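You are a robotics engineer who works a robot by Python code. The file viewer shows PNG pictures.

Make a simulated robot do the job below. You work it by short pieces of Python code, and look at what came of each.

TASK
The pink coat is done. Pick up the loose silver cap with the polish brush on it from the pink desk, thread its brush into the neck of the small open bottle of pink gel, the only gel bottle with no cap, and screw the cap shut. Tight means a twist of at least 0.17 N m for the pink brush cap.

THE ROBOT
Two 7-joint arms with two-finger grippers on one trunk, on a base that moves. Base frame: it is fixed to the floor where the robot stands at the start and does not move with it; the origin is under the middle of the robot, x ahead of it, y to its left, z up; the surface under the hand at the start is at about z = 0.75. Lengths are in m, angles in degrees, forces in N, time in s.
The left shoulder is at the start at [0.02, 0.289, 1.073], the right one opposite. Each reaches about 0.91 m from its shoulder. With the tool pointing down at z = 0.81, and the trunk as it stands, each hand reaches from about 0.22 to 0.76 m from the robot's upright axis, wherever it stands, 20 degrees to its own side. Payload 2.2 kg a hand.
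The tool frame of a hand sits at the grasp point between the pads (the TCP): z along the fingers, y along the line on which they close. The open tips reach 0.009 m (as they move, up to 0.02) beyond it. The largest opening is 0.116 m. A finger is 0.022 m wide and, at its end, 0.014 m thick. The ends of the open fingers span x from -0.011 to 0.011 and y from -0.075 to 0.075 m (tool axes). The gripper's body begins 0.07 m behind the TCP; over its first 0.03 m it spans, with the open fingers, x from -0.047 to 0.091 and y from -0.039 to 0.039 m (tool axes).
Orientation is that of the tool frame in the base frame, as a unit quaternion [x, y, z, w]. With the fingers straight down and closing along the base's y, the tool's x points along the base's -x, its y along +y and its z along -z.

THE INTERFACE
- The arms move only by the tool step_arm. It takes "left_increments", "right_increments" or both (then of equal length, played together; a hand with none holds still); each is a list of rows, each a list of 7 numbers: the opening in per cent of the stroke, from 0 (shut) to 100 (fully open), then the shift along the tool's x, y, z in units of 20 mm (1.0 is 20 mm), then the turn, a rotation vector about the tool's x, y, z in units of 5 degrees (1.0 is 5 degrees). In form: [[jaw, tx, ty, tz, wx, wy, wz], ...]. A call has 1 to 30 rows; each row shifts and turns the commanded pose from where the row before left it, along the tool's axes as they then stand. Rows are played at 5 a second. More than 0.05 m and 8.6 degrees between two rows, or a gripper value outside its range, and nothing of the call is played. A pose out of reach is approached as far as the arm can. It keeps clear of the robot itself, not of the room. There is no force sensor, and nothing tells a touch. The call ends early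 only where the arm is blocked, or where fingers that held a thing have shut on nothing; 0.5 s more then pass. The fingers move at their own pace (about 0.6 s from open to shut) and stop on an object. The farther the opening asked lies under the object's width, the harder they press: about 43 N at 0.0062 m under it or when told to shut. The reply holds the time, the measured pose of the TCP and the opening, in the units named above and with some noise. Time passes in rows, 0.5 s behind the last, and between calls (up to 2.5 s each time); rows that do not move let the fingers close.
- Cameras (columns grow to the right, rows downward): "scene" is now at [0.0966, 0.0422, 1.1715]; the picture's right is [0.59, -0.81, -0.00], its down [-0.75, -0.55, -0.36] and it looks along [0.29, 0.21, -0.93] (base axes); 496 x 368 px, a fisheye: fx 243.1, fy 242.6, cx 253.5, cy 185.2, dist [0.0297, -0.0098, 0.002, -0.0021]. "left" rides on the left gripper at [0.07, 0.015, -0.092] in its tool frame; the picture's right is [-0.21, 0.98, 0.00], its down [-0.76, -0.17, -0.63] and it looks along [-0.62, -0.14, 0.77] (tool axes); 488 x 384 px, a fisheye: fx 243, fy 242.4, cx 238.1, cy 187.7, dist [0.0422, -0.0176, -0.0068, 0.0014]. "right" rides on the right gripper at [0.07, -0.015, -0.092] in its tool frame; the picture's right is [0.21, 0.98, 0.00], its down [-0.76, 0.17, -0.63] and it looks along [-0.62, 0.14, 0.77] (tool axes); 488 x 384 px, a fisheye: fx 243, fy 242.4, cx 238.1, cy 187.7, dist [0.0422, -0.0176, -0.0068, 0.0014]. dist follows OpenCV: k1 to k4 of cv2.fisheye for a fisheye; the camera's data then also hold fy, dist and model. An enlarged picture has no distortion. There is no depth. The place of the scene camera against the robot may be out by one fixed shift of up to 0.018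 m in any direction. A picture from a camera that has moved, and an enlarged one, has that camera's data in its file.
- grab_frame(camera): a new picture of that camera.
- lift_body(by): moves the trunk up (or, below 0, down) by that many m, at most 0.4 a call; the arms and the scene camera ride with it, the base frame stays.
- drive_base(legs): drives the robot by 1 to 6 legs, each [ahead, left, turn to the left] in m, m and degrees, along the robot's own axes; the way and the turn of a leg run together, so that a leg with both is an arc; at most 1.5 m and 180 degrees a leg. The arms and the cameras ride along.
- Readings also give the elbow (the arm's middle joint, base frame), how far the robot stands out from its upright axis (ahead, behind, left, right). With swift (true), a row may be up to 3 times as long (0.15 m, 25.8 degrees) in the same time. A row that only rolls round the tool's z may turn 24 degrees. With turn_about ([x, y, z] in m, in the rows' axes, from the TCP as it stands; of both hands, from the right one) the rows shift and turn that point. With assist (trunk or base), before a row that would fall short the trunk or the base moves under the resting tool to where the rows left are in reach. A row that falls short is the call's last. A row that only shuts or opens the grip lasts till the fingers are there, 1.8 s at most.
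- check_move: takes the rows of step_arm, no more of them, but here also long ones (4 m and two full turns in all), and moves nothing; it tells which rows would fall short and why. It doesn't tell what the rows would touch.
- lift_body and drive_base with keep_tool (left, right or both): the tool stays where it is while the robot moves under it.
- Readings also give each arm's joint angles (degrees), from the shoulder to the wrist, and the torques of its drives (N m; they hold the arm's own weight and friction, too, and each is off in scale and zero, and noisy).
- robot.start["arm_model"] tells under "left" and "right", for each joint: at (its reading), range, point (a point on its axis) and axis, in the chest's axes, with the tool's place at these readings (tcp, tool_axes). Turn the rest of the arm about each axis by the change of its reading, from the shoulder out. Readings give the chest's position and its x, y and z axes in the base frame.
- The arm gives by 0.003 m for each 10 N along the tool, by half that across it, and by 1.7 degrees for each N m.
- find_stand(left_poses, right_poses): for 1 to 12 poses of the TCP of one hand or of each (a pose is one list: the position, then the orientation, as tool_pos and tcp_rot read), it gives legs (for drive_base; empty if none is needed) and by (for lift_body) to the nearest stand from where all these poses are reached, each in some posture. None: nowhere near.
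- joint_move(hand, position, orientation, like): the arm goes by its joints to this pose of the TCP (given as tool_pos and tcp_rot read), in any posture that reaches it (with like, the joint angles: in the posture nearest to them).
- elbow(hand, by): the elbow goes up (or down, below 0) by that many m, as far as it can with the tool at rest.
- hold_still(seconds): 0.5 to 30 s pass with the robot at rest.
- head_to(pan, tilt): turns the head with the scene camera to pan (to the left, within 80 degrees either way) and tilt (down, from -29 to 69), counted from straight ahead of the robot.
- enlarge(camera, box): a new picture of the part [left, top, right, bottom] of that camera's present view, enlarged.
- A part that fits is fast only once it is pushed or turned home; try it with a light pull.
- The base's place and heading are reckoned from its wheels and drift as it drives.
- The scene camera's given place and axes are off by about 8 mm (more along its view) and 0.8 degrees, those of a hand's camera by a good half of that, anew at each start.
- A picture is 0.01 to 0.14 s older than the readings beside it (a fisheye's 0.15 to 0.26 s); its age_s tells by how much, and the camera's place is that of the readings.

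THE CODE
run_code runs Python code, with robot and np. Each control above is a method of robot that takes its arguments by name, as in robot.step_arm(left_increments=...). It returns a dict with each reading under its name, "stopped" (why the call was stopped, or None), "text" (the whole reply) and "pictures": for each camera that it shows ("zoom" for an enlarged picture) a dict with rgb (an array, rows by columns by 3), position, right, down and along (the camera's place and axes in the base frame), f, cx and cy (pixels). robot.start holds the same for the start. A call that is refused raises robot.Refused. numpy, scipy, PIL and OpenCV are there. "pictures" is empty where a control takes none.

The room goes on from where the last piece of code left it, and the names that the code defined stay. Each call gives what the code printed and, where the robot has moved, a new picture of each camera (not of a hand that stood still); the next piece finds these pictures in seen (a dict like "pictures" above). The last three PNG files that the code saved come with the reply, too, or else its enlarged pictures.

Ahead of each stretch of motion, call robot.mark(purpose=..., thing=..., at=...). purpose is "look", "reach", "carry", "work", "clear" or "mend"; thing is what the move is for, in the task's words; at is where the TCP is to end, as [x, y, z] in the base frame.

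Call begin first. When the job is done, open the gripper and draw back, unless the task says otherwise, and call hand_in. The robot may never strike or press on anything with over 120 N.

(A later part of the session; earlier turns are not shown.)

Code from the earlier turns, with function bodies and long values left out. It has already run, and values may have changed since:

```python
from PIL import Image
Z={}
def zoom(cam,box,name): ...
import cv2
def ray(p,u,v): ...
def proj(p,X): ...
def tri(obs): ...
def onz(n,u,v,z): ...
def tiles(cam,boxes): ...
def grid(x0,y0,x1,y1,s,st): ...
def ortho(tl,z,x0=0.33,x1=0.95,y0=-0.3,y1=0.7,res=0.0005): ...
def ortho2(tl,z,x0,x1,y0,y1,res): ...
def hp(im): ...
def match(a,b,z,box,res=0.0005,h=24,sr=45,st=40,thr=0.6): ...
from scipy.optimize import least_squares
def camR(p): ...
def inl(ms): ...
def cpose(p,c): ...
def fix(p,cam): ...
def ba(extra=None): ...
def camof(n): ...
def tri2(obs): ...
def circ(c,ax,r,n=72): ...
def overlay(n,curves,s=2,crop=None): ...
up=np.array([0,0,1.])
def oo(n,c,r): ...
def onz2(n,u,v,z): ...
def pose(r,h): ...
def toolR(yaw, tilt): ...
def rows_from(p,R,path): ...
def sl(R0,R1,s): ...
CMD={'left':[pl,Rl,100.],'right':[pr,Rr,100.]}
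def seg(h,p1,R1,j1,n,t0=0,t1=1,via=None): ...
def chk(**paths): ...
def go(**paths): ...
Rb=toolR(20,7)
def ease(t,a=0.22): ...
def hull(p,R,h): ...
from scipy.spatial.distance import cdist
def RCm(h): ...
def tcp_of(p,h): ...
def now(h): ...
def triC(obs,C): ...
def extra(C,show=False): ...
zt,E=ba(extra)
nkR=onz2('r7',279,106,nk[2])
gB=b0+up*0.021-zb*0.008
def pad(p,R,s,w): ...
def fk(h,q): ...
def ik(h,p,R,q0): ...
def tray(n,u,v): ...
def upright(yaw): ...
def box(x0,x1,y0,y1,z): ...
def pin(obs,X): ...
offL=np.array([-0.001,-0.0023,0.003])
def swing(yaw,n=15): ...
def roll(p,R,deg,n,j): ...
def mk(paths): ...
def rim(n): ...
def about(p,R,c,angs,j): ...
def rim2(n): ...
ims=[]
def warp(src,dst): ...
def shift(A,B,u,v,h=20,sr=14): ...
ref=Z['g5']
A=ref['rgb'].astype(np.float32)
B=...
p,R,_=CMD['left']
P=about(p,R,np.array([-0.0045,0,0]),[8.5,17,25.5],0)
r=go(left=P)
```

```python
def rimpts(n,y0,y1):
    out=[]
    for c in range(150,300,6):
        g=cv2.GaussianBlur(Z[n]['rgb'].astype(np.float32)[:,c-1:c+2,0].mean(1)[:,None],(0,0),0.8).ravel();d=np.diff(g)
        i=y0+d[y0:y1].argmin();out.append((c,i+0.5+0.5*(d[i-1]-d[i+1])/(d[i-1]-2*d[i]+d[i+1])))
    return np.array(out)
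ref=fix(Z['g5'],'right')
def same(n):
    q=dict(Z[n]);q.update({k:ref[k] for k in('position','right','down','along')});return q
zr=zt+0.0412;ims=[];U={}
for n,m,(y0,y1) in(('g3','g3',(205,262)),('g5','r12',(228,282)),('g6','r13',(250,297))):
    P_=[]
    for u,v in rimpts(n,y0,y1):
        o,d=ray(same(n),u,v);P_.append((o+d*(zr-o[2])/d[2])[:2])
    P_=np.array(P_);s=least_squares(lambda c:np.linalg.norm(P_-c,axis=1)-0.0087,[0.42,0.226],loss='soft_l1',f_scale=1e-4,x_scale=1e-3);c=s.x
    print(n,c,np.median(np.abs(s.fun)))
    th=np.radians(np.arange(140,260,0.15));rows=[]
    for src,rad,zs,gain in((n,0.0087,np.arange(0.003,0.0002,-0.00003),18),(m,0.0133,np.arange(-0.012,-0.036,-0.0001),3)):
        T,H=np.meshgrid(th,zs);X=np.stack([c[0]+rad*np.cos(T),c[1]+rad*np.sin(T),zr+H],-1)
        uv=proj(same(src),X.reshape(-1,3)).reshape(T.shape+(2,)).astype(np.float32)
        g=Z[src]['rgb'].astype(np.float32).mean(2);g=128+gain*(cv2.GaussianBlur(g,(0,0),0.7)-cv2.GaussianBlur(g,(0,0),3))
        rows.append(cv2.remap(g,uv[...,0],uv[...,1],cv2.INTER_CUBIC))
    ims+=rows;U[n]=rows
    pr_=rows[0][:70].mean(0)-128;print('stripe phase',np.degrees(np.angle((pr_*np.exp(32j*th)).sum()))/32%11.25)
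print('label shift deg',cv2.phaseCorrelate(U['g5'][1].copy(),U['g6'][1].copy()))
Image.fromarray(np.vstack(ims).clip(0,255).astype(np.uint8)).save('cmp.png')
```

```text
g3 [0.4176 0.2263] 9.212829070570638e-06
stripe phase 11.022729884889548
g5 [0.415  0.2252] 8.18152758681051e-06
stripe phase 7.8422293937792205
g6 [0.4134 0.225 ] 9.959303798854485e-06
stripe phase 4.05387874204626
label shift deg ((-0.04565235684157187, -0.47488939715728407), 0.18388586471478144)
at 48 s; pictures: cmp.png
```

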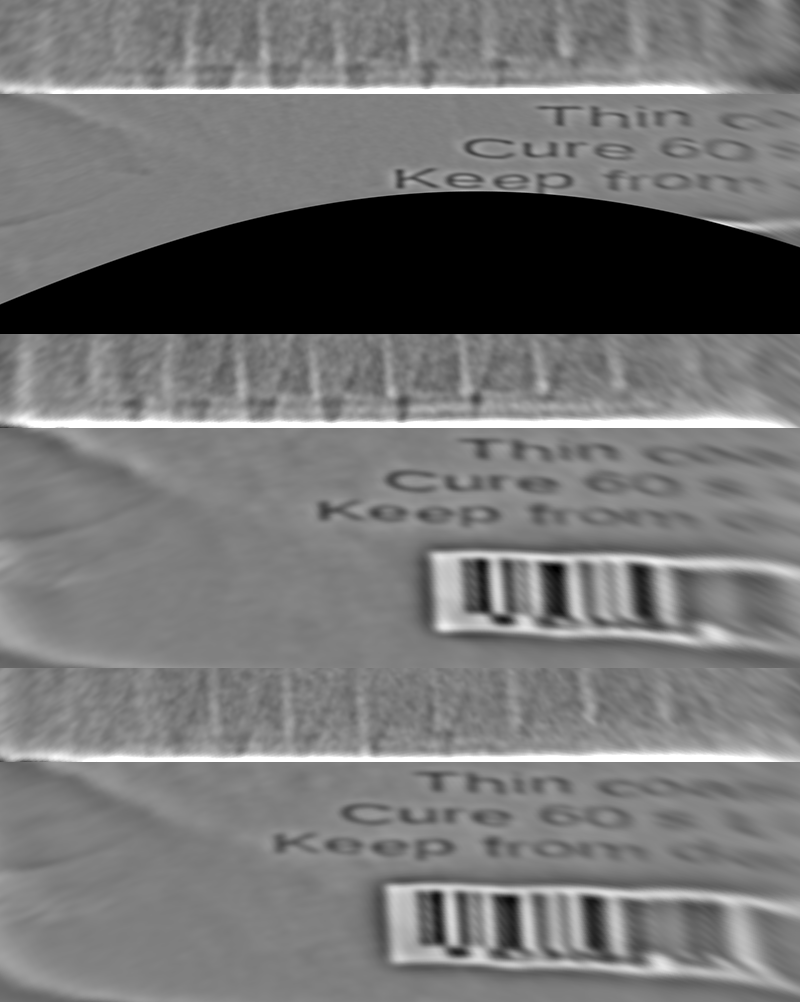

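```python
for i in range(3):
    h=robot.hold_still(seconds=0.5);print(h['time'],h['left_joint torques'],h['right_joint torques'],h['left_grip_width'],h['right_grip_width'])
zoom('right',[200,125,280,205],'g7')
zoom('left',[190,95,300,205],'l12')
A=Z['l11']['rgb'].astype(np.float32);B=Z['l12']['rgb'].astype(np.float32)
for u,v in((60,60),(60,200),(420,60),(275,100),(440,190),(245,415)):print((u,v),shift(A,B,u,v,30,14))
A=Z['g6']['rgb'].astype(np.float32);B=Z['g7']['rgb'].astype(np.float32)
for u,v in((50,85),(240,450),(300,100),(240,280)):print((u,v),shift(A,B,u,v,22,14))
```

```text
48.7 [17.58, -1.05, 6.95, -2.1, -0.69, -0.63, -0.13] [13.14, -7.65, 3.72, 4.09, -0.96, 0.59, 0.62] 0.0142 0.0187
49.2 [17.72, -1.08, 7.04, -2.32, -0.71, -0.59, -0.12] [12.91, -7.85, 4.05, 4.55, -1.03, 0.55, 0.64] 0.0142 0.0187
49.7 [17.29, -1.22, 6.76, -2.56, -0.69, -0.67, -0.18] [13.21, -7.58, 4.31, 4.65, -1.06, 0.63, 0.56] 0.0142 0.0187
g7 (488, 488, 3) {'position': array([0.3316, 0.211 , 0.85  ]), 'right': array([ 0.3506, -0.9109,  0.2174]), 'down': array([-0.6253, -0.4006, -0.6698]), 'along': array([ 0.6972,  0.0988, -0.71  ]), 'f': 1439.4, 'cx': 232.1, 'cy': 383.7, 'age_s': 0.236}
l12 (488, 488, 3) {'position': array([0.4716, 0.1781, 0.9193]), 'right': array([-0.6547, -0.7558,  0.0032]), 'down': array([-0.5859,  0.5101,  0.6297]), 'along': array([-0.4775,  0.4104, -0.7769]), 'f': 1013.6, 'cx': 212.3, 'cy': 413.8, 'age_s': 0.199}
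(60, 60) [-8.9  12.06  0.87]
(60, 200) None
(420, 60) None
(275, 100) None
(440, 190) None
(245, 415) [ 0.07 -0.54  0.93]
(50, 85) [1.68 2.11 0.94]
(240, 450) [-0.   10.8   0.46]
(300, 100) None
(240, 280) [ 0.73 10.59  0.97]
at 50 s; pictures: scene, g7.png, l12.png
```

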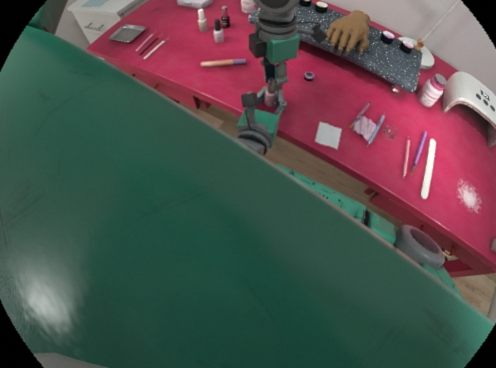

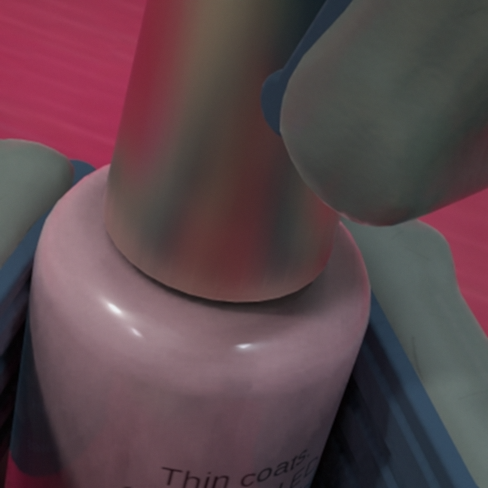

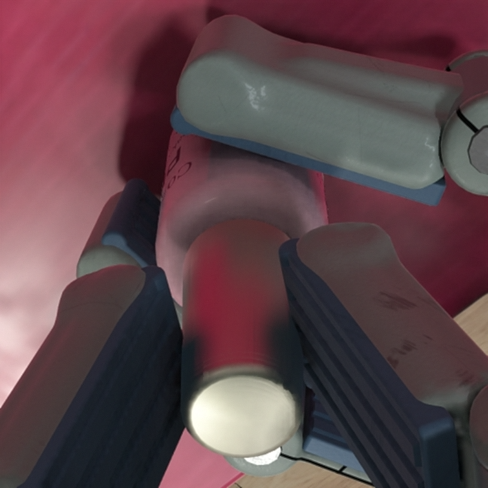

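```python
def rimc(n,y0,y1):
    P_=[]
    for u,v in rimpts(n,y0,y1):
        o,d=ray(same(n),u,v);P_.append((o+d*(zr-o[2])/d[2])[:2])
    P_=np.array(P_);s=least_squares(lambda c:np.linalg.norm(P_-c,axis=1)-0.0087,[0.42,0.226],loss='soft_l1',f_scale=1e-4,x_scale=1e-3)
    return s.x,np.median(np.abs(s.fun))
p5,R5=tcp_of(Z['g5'],'right')
for n,a,b in(('g3',205,262),('g7',260,308)):
    c,e=rimc(n,a,b);bz=R5.inv().apply(np.r_[c,0.77]-p5);print(n,c,e,bz)
hb=np.array([np.cos(np.radians(20)),np.sin(np.radians(20)),0])
p,R,_=CMD['right']
for back in(0.013,0.016):
    chk(right=[(p,R,28),(p-hb*back/2,R,28),(p-hb*back,R,28),(p-hb*back,R,0)])
```

```text
g3 [0.4176 0.2263] 9.212829070570638e-06 [ 0.0013 -0.0001  0.0043]
g7 [0.3973 0.2176] 0.0006898464266121302 [-0.0014  0.0012 -0.0176]
right_increments max step 0.006499999925 0.0
every row is in reach
right_increments max step 0.008000000689938471 0.0
every row is in reach
at 50 s; pictures: scene
```

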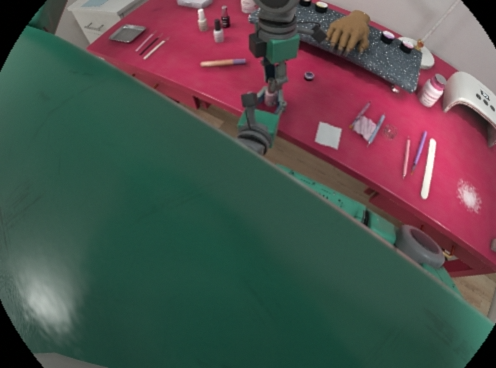

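```python
p,R,_=CMD['right']
P=[(p,R,29)]+[(p-hb*b,R,29) for b in(0.003,0.009,0.0125)]
robot.mark(purpose='mend',thing='bottle of pink gel, held anew at the fingertips after it turned in the grip',at=(gB-hb*0.0125).tolist())
r=go(right=P)
zoom('right',[160,70,320,230],'r14')
zoom('left',[190,80,310,200],'l13')
zoom('scene',[252,72,294,114],'s10')
```

```text
time: 51.4
left_tool_pos: [0.4194, 0.2262, 0.8274]
left_tcp_rot: [0.969, -0.248, 0.001, 0.0]
left_grip_width: 0.0142
left_joint angles: [123.0, 34.7, 43.5, 120.7, -77.5, -55.3, -137.8]
left_joint torques: [17.29, -1.53, 7.64, -0.92, 0.04, 0.0, 0.01]
left_elbow: [0.2934, 0.4781, 1.2247]
right_tool_pos: [0.4023, 0.2191, 0.7721]
right_tcp_rot: [0.736, 0.131, 0.654, -0.115]
right_grip_width: 0.0323
right_joint angles: [41.8, -11.1, 83.0, 88.1, -40.3, 81.7, 86.8]
right_joint torques: [14.7, -10.57, 4.92, 5.4, -1.47, 0.06, 0.44]
right_elbow: [0.2517, -0.1891, 0.8064]
right joints allow a turn about the tool's z of: [40.0, -130.0]
trunk travel left (down, up): [-0.216, 0.274]
robot x, y, heading: [-0.0005, 0.0031, -0.1]
stands out: [0.498, 0.274, 0.562, 0.353]
chest position: [0.0034, 0.0033, 1.0702]
chest axes: [[1.0, 0.0, -0.0036], [0.0, 1.0, -0.0028], [0.0036, 0.0028, 1.0]]
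head pan, tilt: [36.3, 68.8]
left err mm [-0.0972 -1.4188  3.3045] deg [-0.0285 -0.111   0.0884]
right err mm [-1.4266 -0.0128  3.9675] deg [-0.0336 -0.2536  0.0796]
r14 (488, 488, 3) {'position': array([0.3196, 0.2053, 0.8511]), 'right': array([ 0.3585, -0.9085,  0.2147]), 'down': array([-0.617 , -0.4032, -0.6758]), 'along': array([ 0.7005,  0.1098, -0.7051]), 'f': 664.1, 'cx': 237.5, 'cy': 363.5, 'age_s': 0.208}
l13 (488, 488, 3) {'position': array([0.4729, 0.1794, 0.9187]), 'right': array([-0.6588, -0.7524, -0.0012]), 'down': array([-0.5848,  0.5109,  0.6301]), 'along': array([-0.4734,  0.4158, -0.7765]), 'f': 906.7, 'cx': 193.5, 'cy': 440.6, 'age_s': 0.205}
s10 (496, 496, 3) {'position': array([0.0958, 0.0426, 1.1709]), 'right': array([ 0.5926, -0.8055,  0.0001]), 'down': array([-0.7521, -0.5533, -0.3581]), 'along': array([ 0.2885,  0.2121, -0.9337]), 'f': 1850.3, 'cx': 87.3, 'cy': 994.2, 'age_s': 0.158}
at 51 s; pictures: scene, right, r14.png, l13.png, s10.png
```

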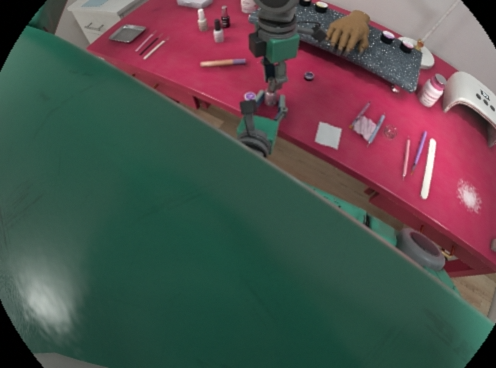

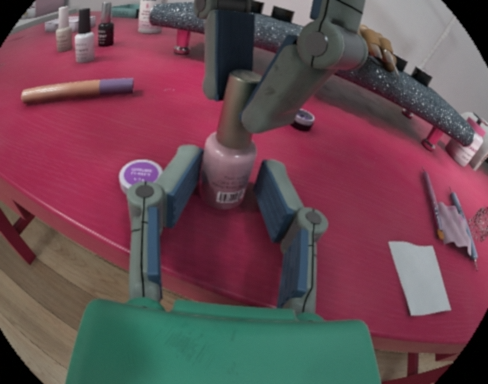

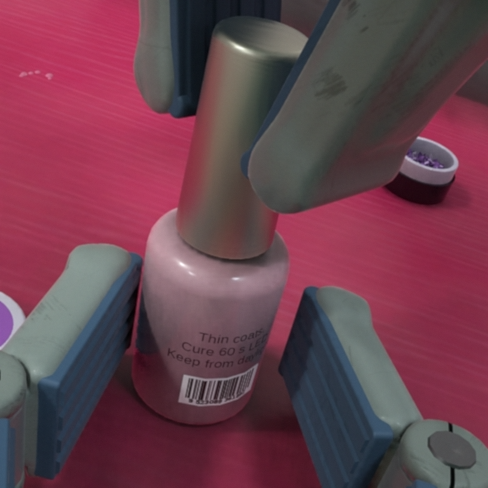

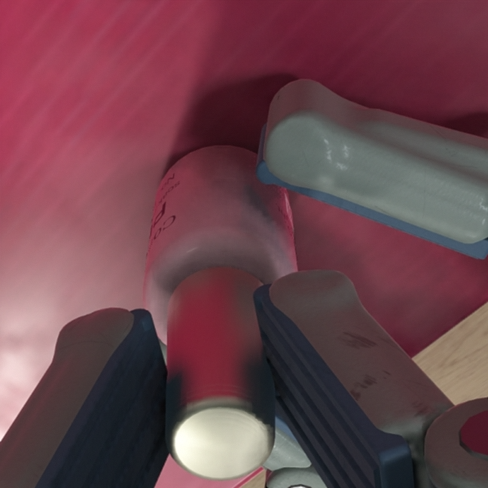

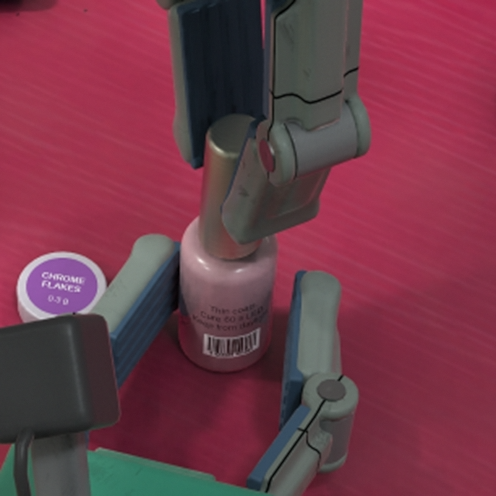

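```python
pR,RR=now('right')
P_=[]
for u,v in[(135,390),(148,407),(167,417),(190,422),(215,420),(235,413)]:
    P_.append(onz2('r14',u,v,zt+0.0015)[:2])
P_=np.array(P_);s=least_squares(lambda c:np.linalg.norm(P_-c,axis=1)-0.0133,[0.425,0.23],x_scale=1e-3);print(s.x,s.fun)
bb=np.r_[s.x,zt];print(RR.inv().apply(bb+up*0.02-pR))
cv=[circ(bb+up*0.0015,up,0.0133),circ(bb+up*0.035,up,0.0134),circ(bb+up*0.041,up,0.0087),circ(bb+up*0.074,up,0.0068),pad(pR,RR,1,0.0325),pad(pR,RR,-1,0.0325),
    np.array([bb+up*0.03+RR.apply([0,0.02,0]),bb+up*0.03-RR.apply([0,0.02,0])]),np.array([bb+up*0.008+RR.apply([0,0.02,0]),bb+up*0.008-RR.apply([0,0.02,0])])]
for n in('r14','l13','s10'):overlay(n,cv,2)
```

```text
[0.4186 0.2263] [-0.      0.0003  0.     -0.0002 -0.0002  0.0003]
[ 0.0006 -0.0011  0.0172]
at 51 s; pictures: ov_r14.png, ov_l13.png, ov_s10.png
```

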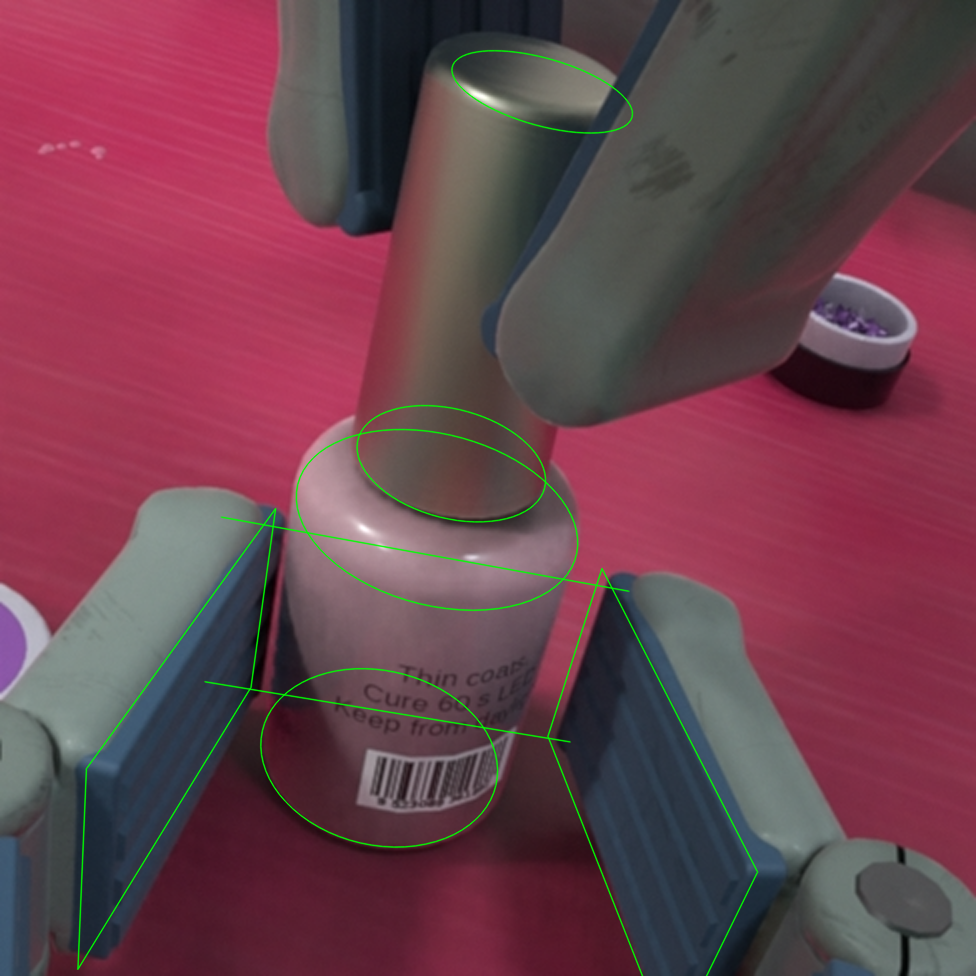

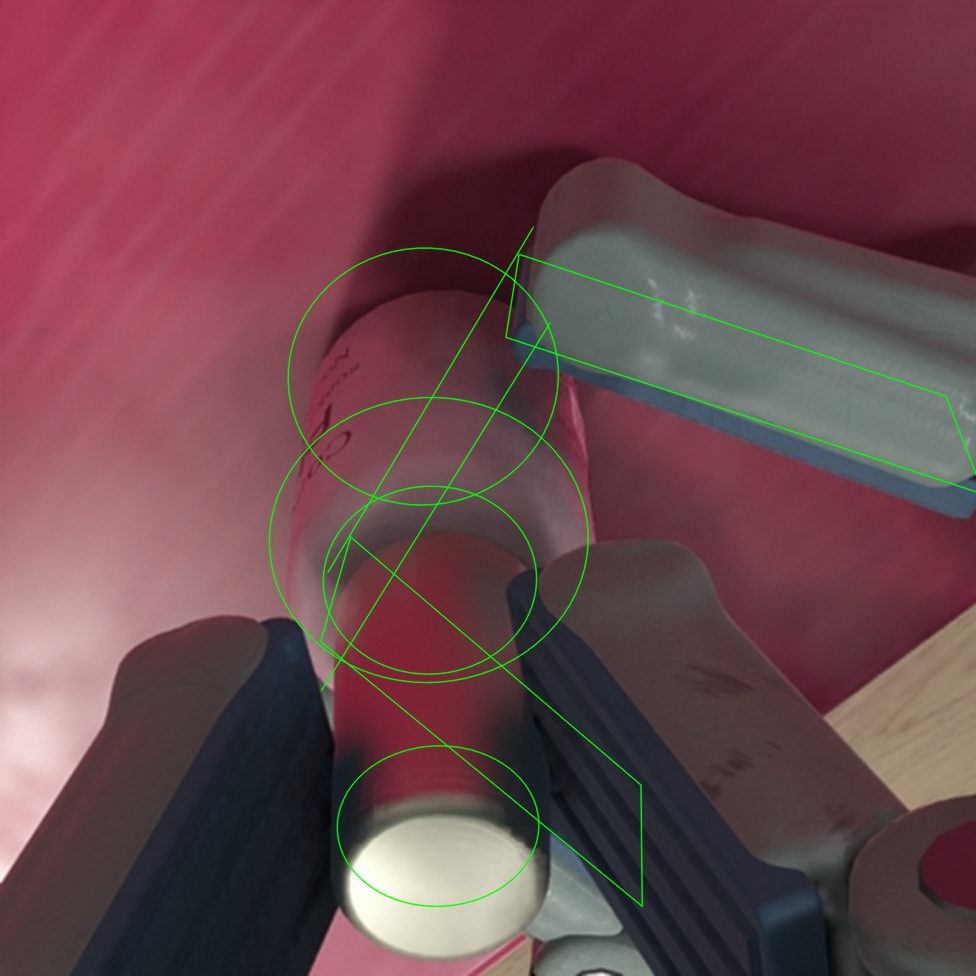

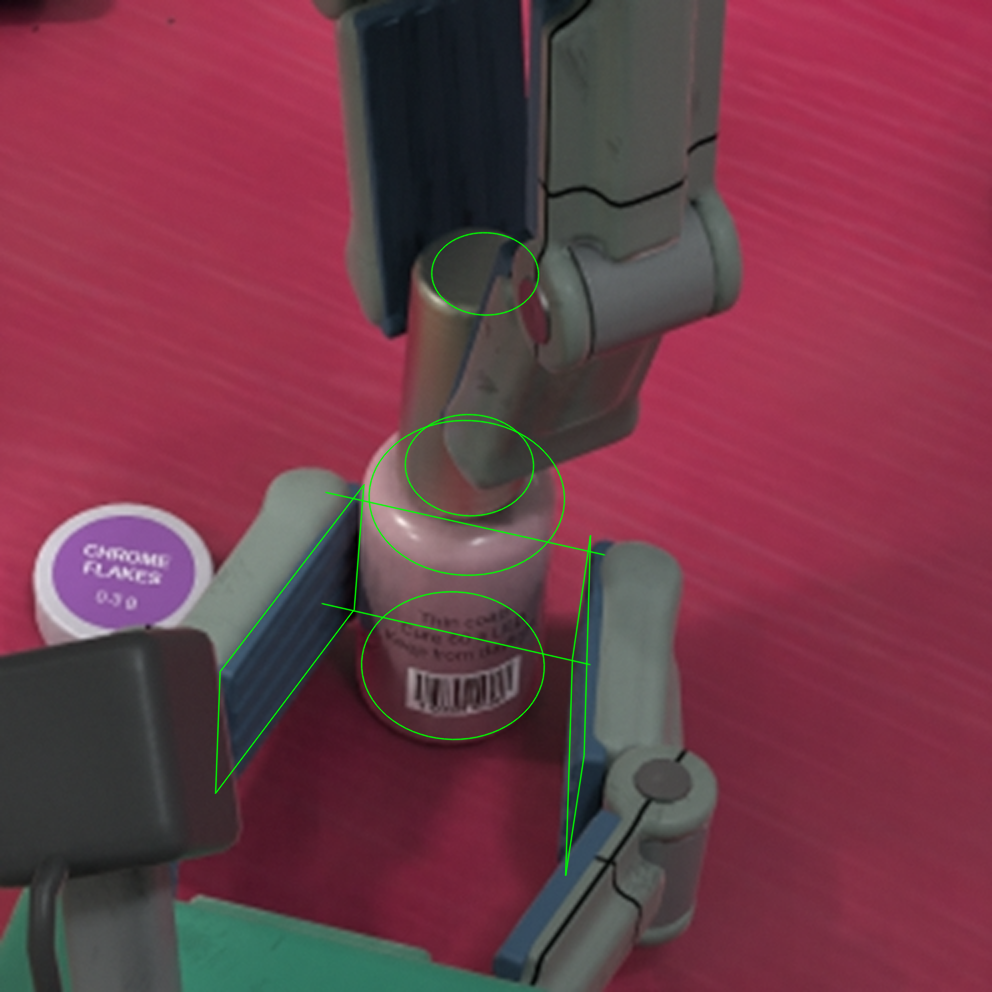

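```python
p,R,_=CMD['right'];p1=p+RR.apply([0,-0.0024,0])
robot.mark(purpose='mend',thing='bottle of pink gel, held anew at the fingertips',at=(gB-hb*0.0125).tolist())
r=go(right=[(p1,R,29),(p1,R,21),(p1,R,0)])
zoom('right',[195,115,275,195],'h0');zoom('right',[160,70,320,230],'r14')
if r['right_grip_width']>0.022:
    p,R,_=CMD['left']
    P=about(p,R,np.array([-0.0045,0,0]),[5,11,17,22,26],0)
    robot.mark(purpose='work',thing='silver cap, tightened on the pink gel bottle',at=(P[-1][0]+offL).tolist())
    r=go(left=P)
    for i in range(2):
        h=robot.hold_still(seconds=0.5);print(h['time'],h['left_joint torques'],h['right_joint torques'],h['left_grip_width'],h['right_grip_width'])
    zoom('right',[195,115,275,195],'h1');zoom('right',[160,70,320,230],'r15');zoom('left',[190,80,310,200],'l14')
    Image.fromarray(np.hstack([Z['r14']['rgb'],Z['r15']['rgb']])).save('cmp2.png')
    Image.fromarray(np.hstack([Z['h0']['rgb'],Z['h1']['rgb']])).save('cmp3.png')
```

```text
time: 52.6
left_tool_pos: [0.4194, 0.2264, 0.8278]
left_tcp_rot: [0.969, -0.249, 0.0, 0.0]
left_grip_width: 0.0142
left_joint angles: [123.0, 34.6, 43.5, 120.5, -77.3, -55.5, -137.9]
left_joint torques: [16.27, -2.07, 8.48, -1.66, 0.16, 0.23, -0.03]
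left_elbow: [0.2934, 0.4781, 1.2247]
right_tool_pos: [0.4011, 0.2206, 0.7703]
right_tcp_rot: [0.738, 0.129, 0.652, -0.114]
right_grip_width: 0.0239
right_joint angles: [41.6, -11.6, 83.1, 87.8, -40.1, 81.8, 86.8]
right_joint torques: [13.68, -11.65, 5.5, 5.43, -1.71, -0.16, 0.63]
right_elbow: [0.2475, -0.1849, 0.8094]
right joints allow a turn about the tool's z of: [30.0, -130.0]
trunk travel left (down, up): [-0.216, 0.274]
robot x, y, heading: [-0.0005, 0.0031, -0.1]
stands out: [0.498, 0.274, 0.562, 0.353]
chest position: [0.0033, 0.0033, 1.0702]
chest axes: [[1.0, 0.0, -0.0035], [0.0, 1.0, -0.0028], [0.0035, 0.0028, 1.0]]
head pan, tilt: [36.3, 68.8]
left err mm [-0.0972 -1.2188  3.7045] deg [-0.     -0.     -0.0225]
right err mm [-1.8038 -0.7673  2.1744] deg [-0.0248  0.0765 -0.1677]
h0 (488, 488, 3) {'position': array([0.3174, 0.2064, 0.8511]), 'right': array([ 0.358 , -0.9094,  0.2118]), 'down': array([-0.6213, -0.4014, -0.673 ]), 'along': array([ 0.697 ,  0.1094, -0.7087]), 'f': 1428.4, 'cx': 262.9, 'cy': 444.3, 'age_s': 0.232}
r14 (488, 488, 3) {'position': array([0.3174, 0.2064, 0.8511]), 'right': array([ 0.358 , -0.9094,  0.2118]), 'down': array([-0.6213, -0.4014, -0.673 ]), 'along': array([ 0.697 ,  0.1094, -0.7087]), 'f': 664.1, 'cx': 237.5, 'cy': 363.5, 'age_s': 0.232}
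time: 53.9
left_tool_pos: [0.4166, 0.2241, 0.8266]
left_tcp_rot: [0.89, -0.455, -0.001, -0.001]
left_grip_width: 0.0156
left_joint angles: [121.5, 35.5, 45.4, 120.7, -78.5, -57.2, -162.4]
left_joint torques: [16.37, -2.66, 8.14, -0.7, 0.02, 0.2, -0.29]
left_elbow: [0.2946, 0.4804, 1.2195]
right_tool_pos: [0.4011, 0.2206, 0.77]
right_tcp_rot: [0.738, 0.125, 0.654, -0.114]
right_grip_width: 0.0239
right_joint angles: [41.4, -11.8, 83.0, 87.3, -40.5, 82.1, 87.3]
right_joint torques: [15.04, -11.0, 5.46, 5.58, -1.72, -0.55, 0.33]
right_elbow: [0.2487, -0.1856, 0.8077]
left joints allow a turn about the tool's z of: [10.0, -360.0]
trunk travel left (down, up): [-0.216, 0.274]
robot x, y, heading: [-0.0005, 0.0031, -0.1]
stands out: [0.467, 0.274, 0.566, 0.353]
chest position: [0.0042, 0.0037, 1.0719]
chest axes: [[1.0, 0.0, -0.0035], [0.0, 1.0, -0.0028], [0.0035, 0.0028, 1.0]]
head pan, tilt: [36.3, 68.8]
left err mm [-1.5478 -2.0095  2.5045] deg [0.1545 0.049  0.6445]
right err mm [-1.8038 -0.7673  1.8744] deg [ 0.304  -0.0398 -0.5318]
54.4 [16.42, -1.42, 8.01, -0.85, 0.04, 0.02, -0.2] [15.36, -11.66, 5.14, 5.99, -1.98, -0.49, 0.48] 0.0156 0.0239
54.9 [15.83, -1.87, 7.29, -0.43, 0.01, 0.05, -0.22] [14.64, -11.94, 5.44, 5.66, -1.99, -0.33, 0.47] 0.0156 0.0239
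h1 (488, 488, 3) {'position': array([0.3165, 0.208 , 0.8506]), 'right': array([ 0.3519, -0.9128,  0.2074]), 'down': array([-0.6222, -0.3936, -0.6767]), 'along': array([ 0.6993,  0.1091, -0.7065]), 'f': 1428.4, 'cx': 262.9, 'cy': 444.3, 'age_s': 0.226}
r15 (488, 488, 3) {'position': array([0.3165, 0.208 , 0.8506]), 'right': array([ 0.3519, -0.9128,  0.2074]), 'down': array([-0.6222, -0.3936, -0.6767]), 'along': array([ 0.6993,  0.1091, -0.7065]), 'f': 664.1, 'cx': 237.5, 'cy': 363.5, 'age_s': 0.226}
l14 (488, 488, 3) {'position': array([0.4451, 0.1591, 0.9181]), 'right': array([-0.9169, -0.399 ,  0.0006]), 'down': array([-0.3079,  0.7087,  0.6348]), 'along': array([-0.2537,  0.5819, -0.7726]), 'f': 906.7, 'cx': 193.5, 'cy': 440.6, 'age_s': 0.189}
at 55 s; pictures: scene, right, left, l14.png, cmp2.png, cmp3.png
```

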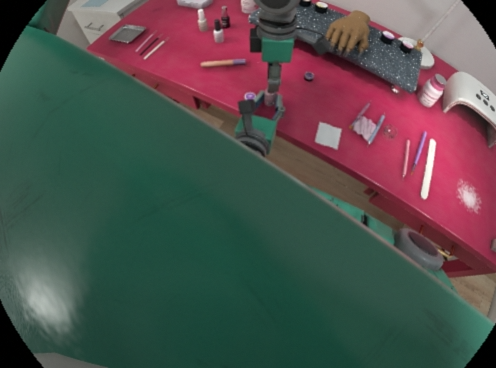

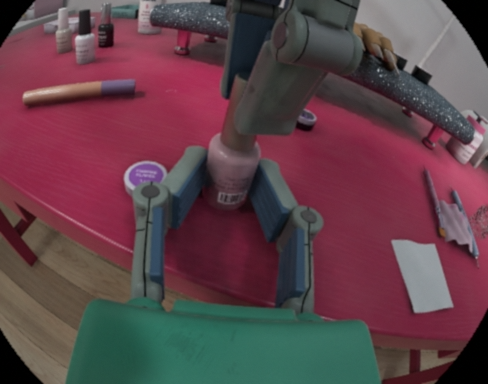

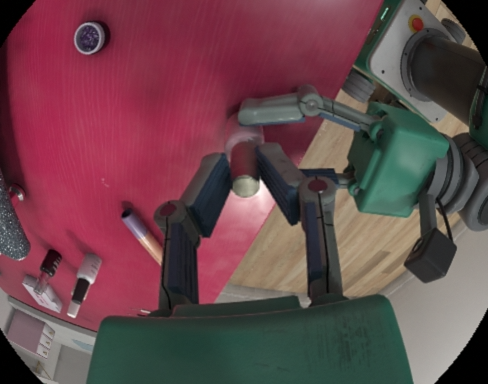

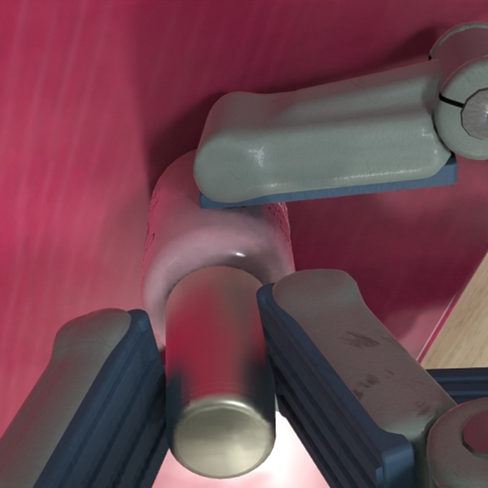

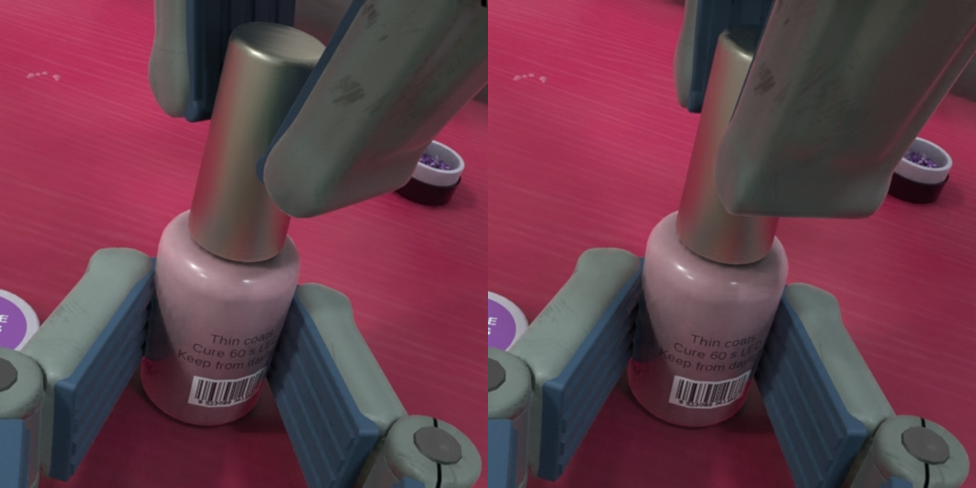

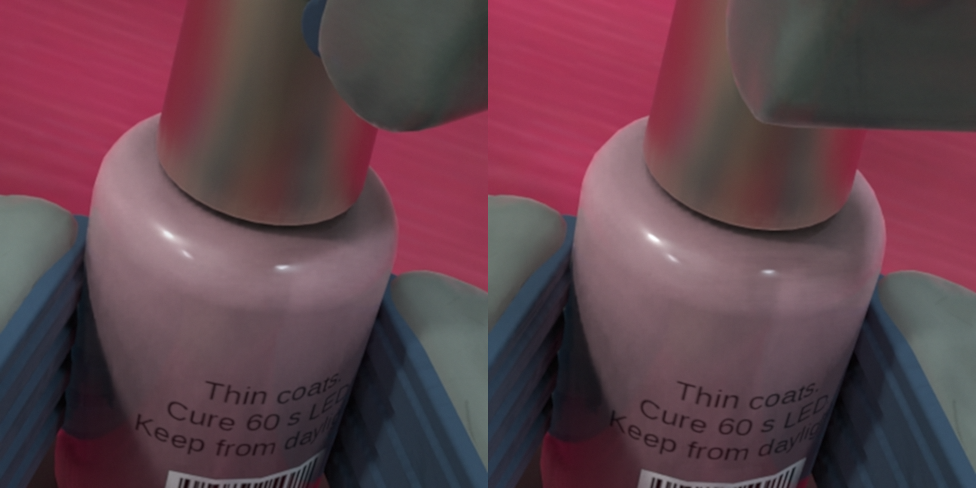

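```python
pl_,Rl_,_=CMD['left'];pr_,Rr_,_=CMD['right']
PL=[(pl_,Rl_,20),(pl_,Rl_,30),(pl_+up*0.002,Rl_,32),(pl_+up*0.008,Rl_,34)]
PR=[(pr_,Rr_,0),(pr_,Rr_,0),(pr_,Rr_,24),(pr_,Rr_,32)]
n=12;a0=PL[-1][0];a1=pl_+np.array([0,0.10,0.17]);av=pl_+up*0.12
b1=pr_-hb*0.02+np.array([0,-0.07,0.13]);
for i in range(1,n+1):
    t=i/n;s=0.6*ease(t)+0.4*np.sin(t*np.pi/2)
    PL.append(((1-s)**2*a0+2*s*(1-s)*av+s*s*a1,Rl_,34+36*s))
    s=ease((i-1)/(n-1),0.35);c1=pr_-hb*0.025+up*0.02;c2=pr_-hb*0.025+up*0.12
    PR.append(((1-s)**3*pr_+3*s*(1-s)**2*c1+3*s*s*(1-s)*c2+s**3*b1,Rr_,32+38*s))
dm=min(cdist(hull(a[0],a[1],'left'),hull(b[0],b[1],'right')).min() for a,b in zip(PL[4:],PR[4:]));print(dm)
for p,R,j in PR[4:]:
    v=pr_-p;print(round(0.017+v@hb,4),round(v@np.cross(up,hb),4),round(p[2]-0.011,3),round(j*0.00058,4))
if chk(left=PL,right=PR) and dm>0.015:
    robot.mark(purpose='clear',thing='closed bottle of pink gel',at=(a1+offL).tolist())
    r=go(left=PL,right=PR)
    zoom('scene',[235,55,335,125],'f1')
```

```text
0.015515200739518877
0.017 0.0 0.757 0.0186
0.0183 0.0 0.758 0.019
0.0221 0.0 0.763 0.0202
0.0274 0.0003 0.773 0.0222
0.0335 0.0016 0.791 0.025
0.0389 0.0052 0.814 0.028
0.0435 0.0122 0.838 0.0311
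0.0482 0.0235 0.86 0.0342
0.053 0.0385 0.876 0.037
0.0571 0.0525 0.884 0.039
0.0599 0.0623 0.886 0.0402
0.0609 0.0658 0.887 0.0406
left_increments max step 0.02202341616958341 0.0
right_increments max step 0.025420754309597504 0.0
every row is in reach
time: 59.8
left_tool_pos: [0.417, 0.3248, 0.9978]
left_tcp_rot: [0.888, -0.459, 0.001, 0.001]
left_grip_width: 0.08
left_joint angles: [82.8, 55.8, 122.4, 117.8, -81.1, -115.2, -172.0]
left_joint torques: [15.33, 1.55, 8.11, -0.61, 0.06, 0.0, -0.04]
left_elbow: [0.2466, 0.576, 1.0606]
right_tool_pos: [0.3835, 0.145, 0.9013]
right_tcp_rot: [0.737, 0.128, 0.654, -0.116]
right_grip_width: 0.0792
right_joint angles: [46.8, -3.5, 91.5, 116.5, -33.2, 94.2, 69.6]
right_joint torques: [14.23, -7.84, 5.62, 3.35, -1.65, -0.37, 0.57]
right_elbow: [0.2845, -0.2362, 0.8227]
left joints allow a turn about the tool's z of: [0.0, -340.0]
right joints allow a turn about the tool's z of: [130.0, -190.0]
trunk travel left (down, up): [-0.216, 0.274]
robot x, y, heading: [-0.0005, 0.0031, -0.1]
stands out: [0.468, 0.275, 0.658, 0.346]
chest position: [0.0038, 0.0014, 1.0718]
chest axes: [[1.0, 0.0001, -0.0034], [-0.0001, 1.0, -0.0031], [0.0034, 0.0031, 1.0]]
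head pan, tilt: [36.3, 68.8]
left err mm [-1.1478 -1.3095  3.7045] deg [-0.1545 -0.049   0.1318]
right err mm [-0.61    0.4731  3.1744] deg [ 0.2619 -0.1243 -0.114 ]
f1 (496, 496, 3) {'position': array([0.0956, 0.043 , 1.1712]), 'right': array([ 0.5927, -0.8055,  0.0005]), 'down': array([-0.7519, -0.5535, -0.3581]), 'along': array([ 0.2887,  0.2118, -0.9337]), 'f': 1061.5, 'cx': 88.5, 'cy': 708.1, 'age_s': 0.175}
at 60 s; pictures: scene, right, left, f1.png
```

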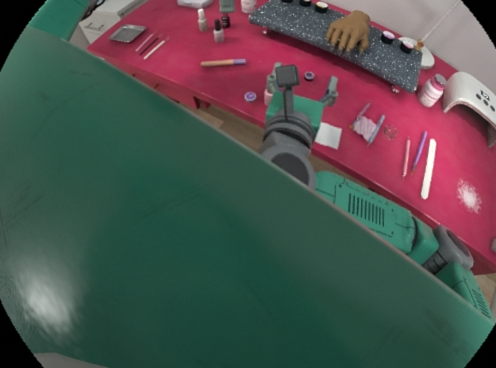

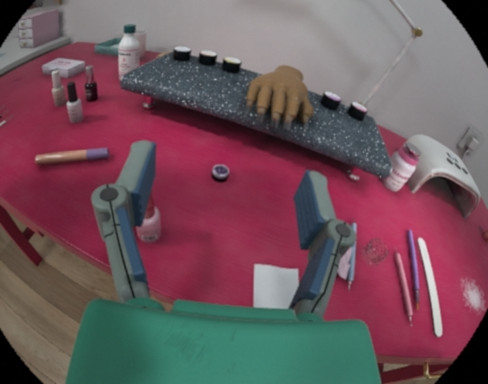

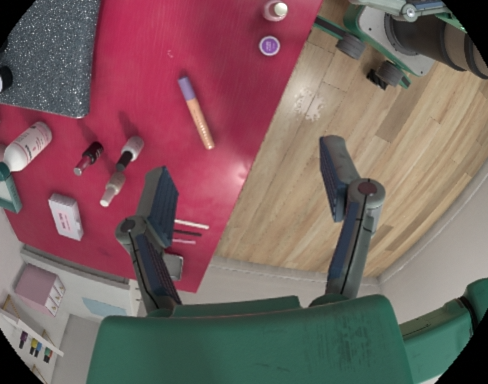

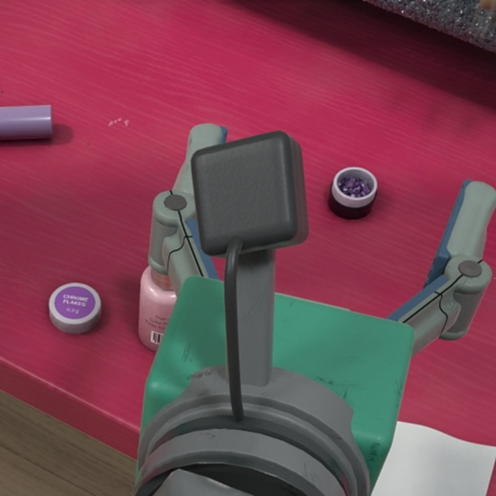

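```python
zoom('left',[250,0,305,55],'lE')
zoom('right',[125,195,175,245],'rE')
def ang(n,u,v,c,rad=0.0134):
    o,d=ray(fix(Z[n],camof(n)),u,v);oc=o[:2]-c;a=d[:2]@d[:2];b=oc@d[:2];t=(-b-np.sqrt(b*b-a*(oc@oc-rad**2)))/a;X=o+t*d
    return np.degrees(np.arctan2(X[1]-c[1],X[0]-c[0]))%360,X[2]
print('barcode corner before',ang('r9',205.5,402,nkR[:2]))
pts_=np.array([onz2('r15',u,v,zt+0.0015)[:2] for u,v in[(143,392),(156,409),(176,420),(200,425),(224,423),(243,415)]])
c=least_squares(lambda c:np.linalg.norm(pts_-c,axis=1)-0.0133,[0.425,0.23],x_scale=1e-3).x
print('after',c,ang('r15',183,402,c))
```

```text
lE (488, 488, 3) {'position': array([0.4432, 0.2583, 1.0897]), 'right': array([-0.9211, -0.3892, -0.0015]), 'down': array([-0.3029,  0.7146,  0.6306]), 'along': array([-0.2444,  0.5813, -0.7761]), 'f': 1278.8, 'cx': -14.7, 'cy': 1258.1, 'age_s': 0.188}
rE (488, 488, 3) {'position': array([0.3007, 0.1297, 0.9806]), 'right': array([ 0.3583, -0.9098,  0.2097]), 'down': array([-0.6211, -0.4   , -0.674 ]), 'along': array([ 0.697 ,  0.1112, -0.7084]), 'f': 1820.5, 'cx': 946.6, 'cy': -18.4, 'age_s': 0.225}
barcode corner before (np.float64(214.1235731709096), np.float64(0.7560301506366521))
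after [0.4151 0.227 ] (np.float64(185.09458087353613), np.float64(0.7569573863638426))
at 60 s; pictures: lE.png, rE.png
```

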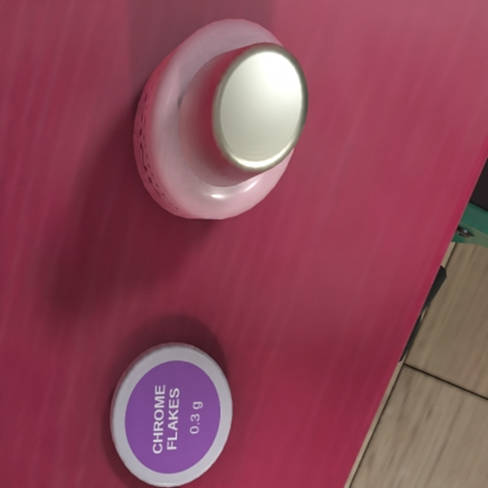

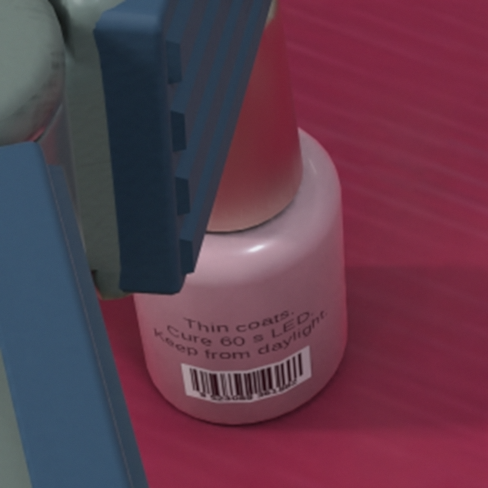

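```python
def unwrap(n,c):
    th=np.radians(np.arange(150,330,0.2));zs=np.arange(0.032,0,-0.0001);T,H=np.meshgrid(th,zs)
    X=np.stack([c[0]+0.0135*np.cos(T),c[1]+0.0135*np.sin(T),zt+H],-1)
    uv=proj(fix(Z[n],camof(n)),X.reshape(-1,3)).reshape(T.shape+(2,)).astype(np.float32)
    return cv2.remap(np.ascontiguousarray(Z[n]['rgb']),uv[...,0],uv[...,1],cv2.INTER_CUBIC)
def cen(n,edges,base):
    p=fix(Z[n],camof(n))
    def f(c):
        r_=[]
        for u,v in edges:
            o,d=ray(p,u,v);d2=d[:2]/np.linalg.norm(d[:2]);w=c-o[:2];r_.append(abs(d2[0]*w[1]-d2[1]*w[0])-0.0135)
        return r_+[np.linalg.norm(onz2(n,*base,zt+0.0015)[:2]-c)-0.0133]
    s=least_squares(f,[0.42,0.227],x_scale=1e-3);print(n,s.x,s.fun);return s.x
c0=cen('r7',[(112,230),(360,310)],(215,467));c1=cen('rE',[(140,330),(345,290)],(236,425));c2=cen('s3',[(197.5,280),(295,275)],(241,355))
Image.fromarray(np.vstack([unwrap('r7',c0),unwrap('s3',c2),unwrap('rE',c1)])).save('cmp.png')
```

```text
r7 [0.4213 0.2257] [ 0.0004  0.0005 -0.0001]
rE [0.4156 0.225 ] [-0.0002 -0.0001  0.    ]
s3 [0.4216 0.2252] [ 0.0002  0.0002 -0.    ]
at 60 s; pictures: cmp.png
```

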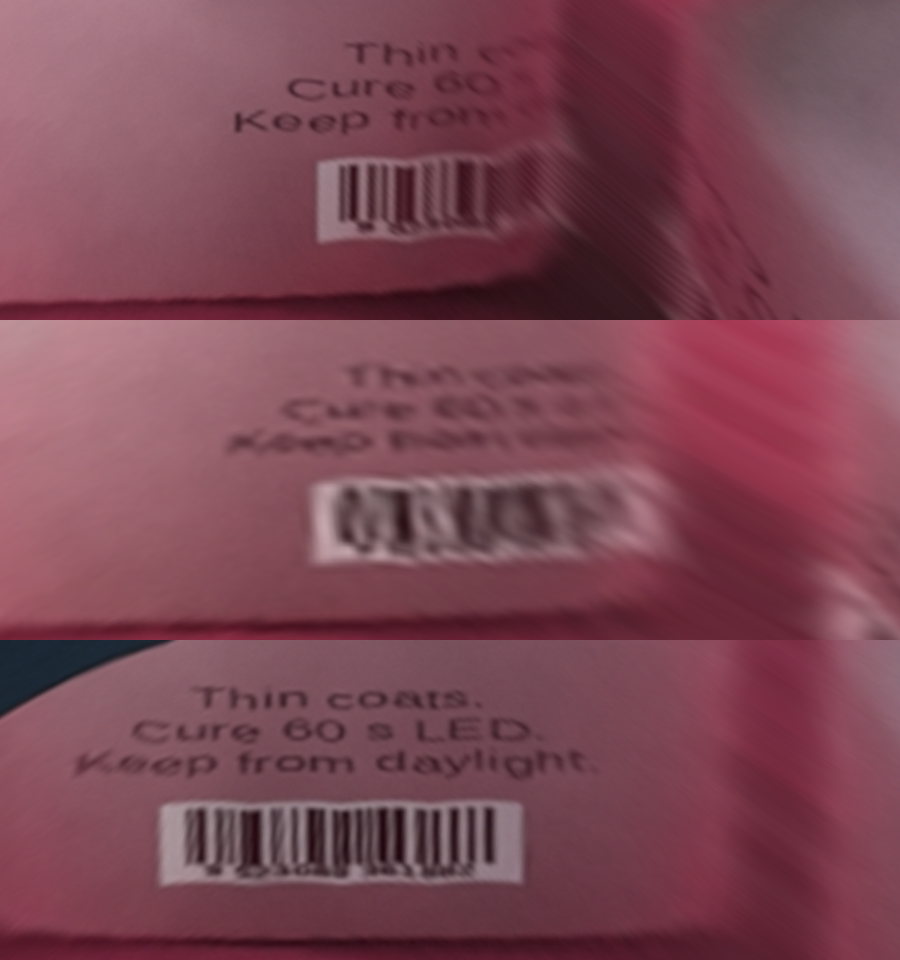

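Request:
hand_in()

```text
Handed in.
```

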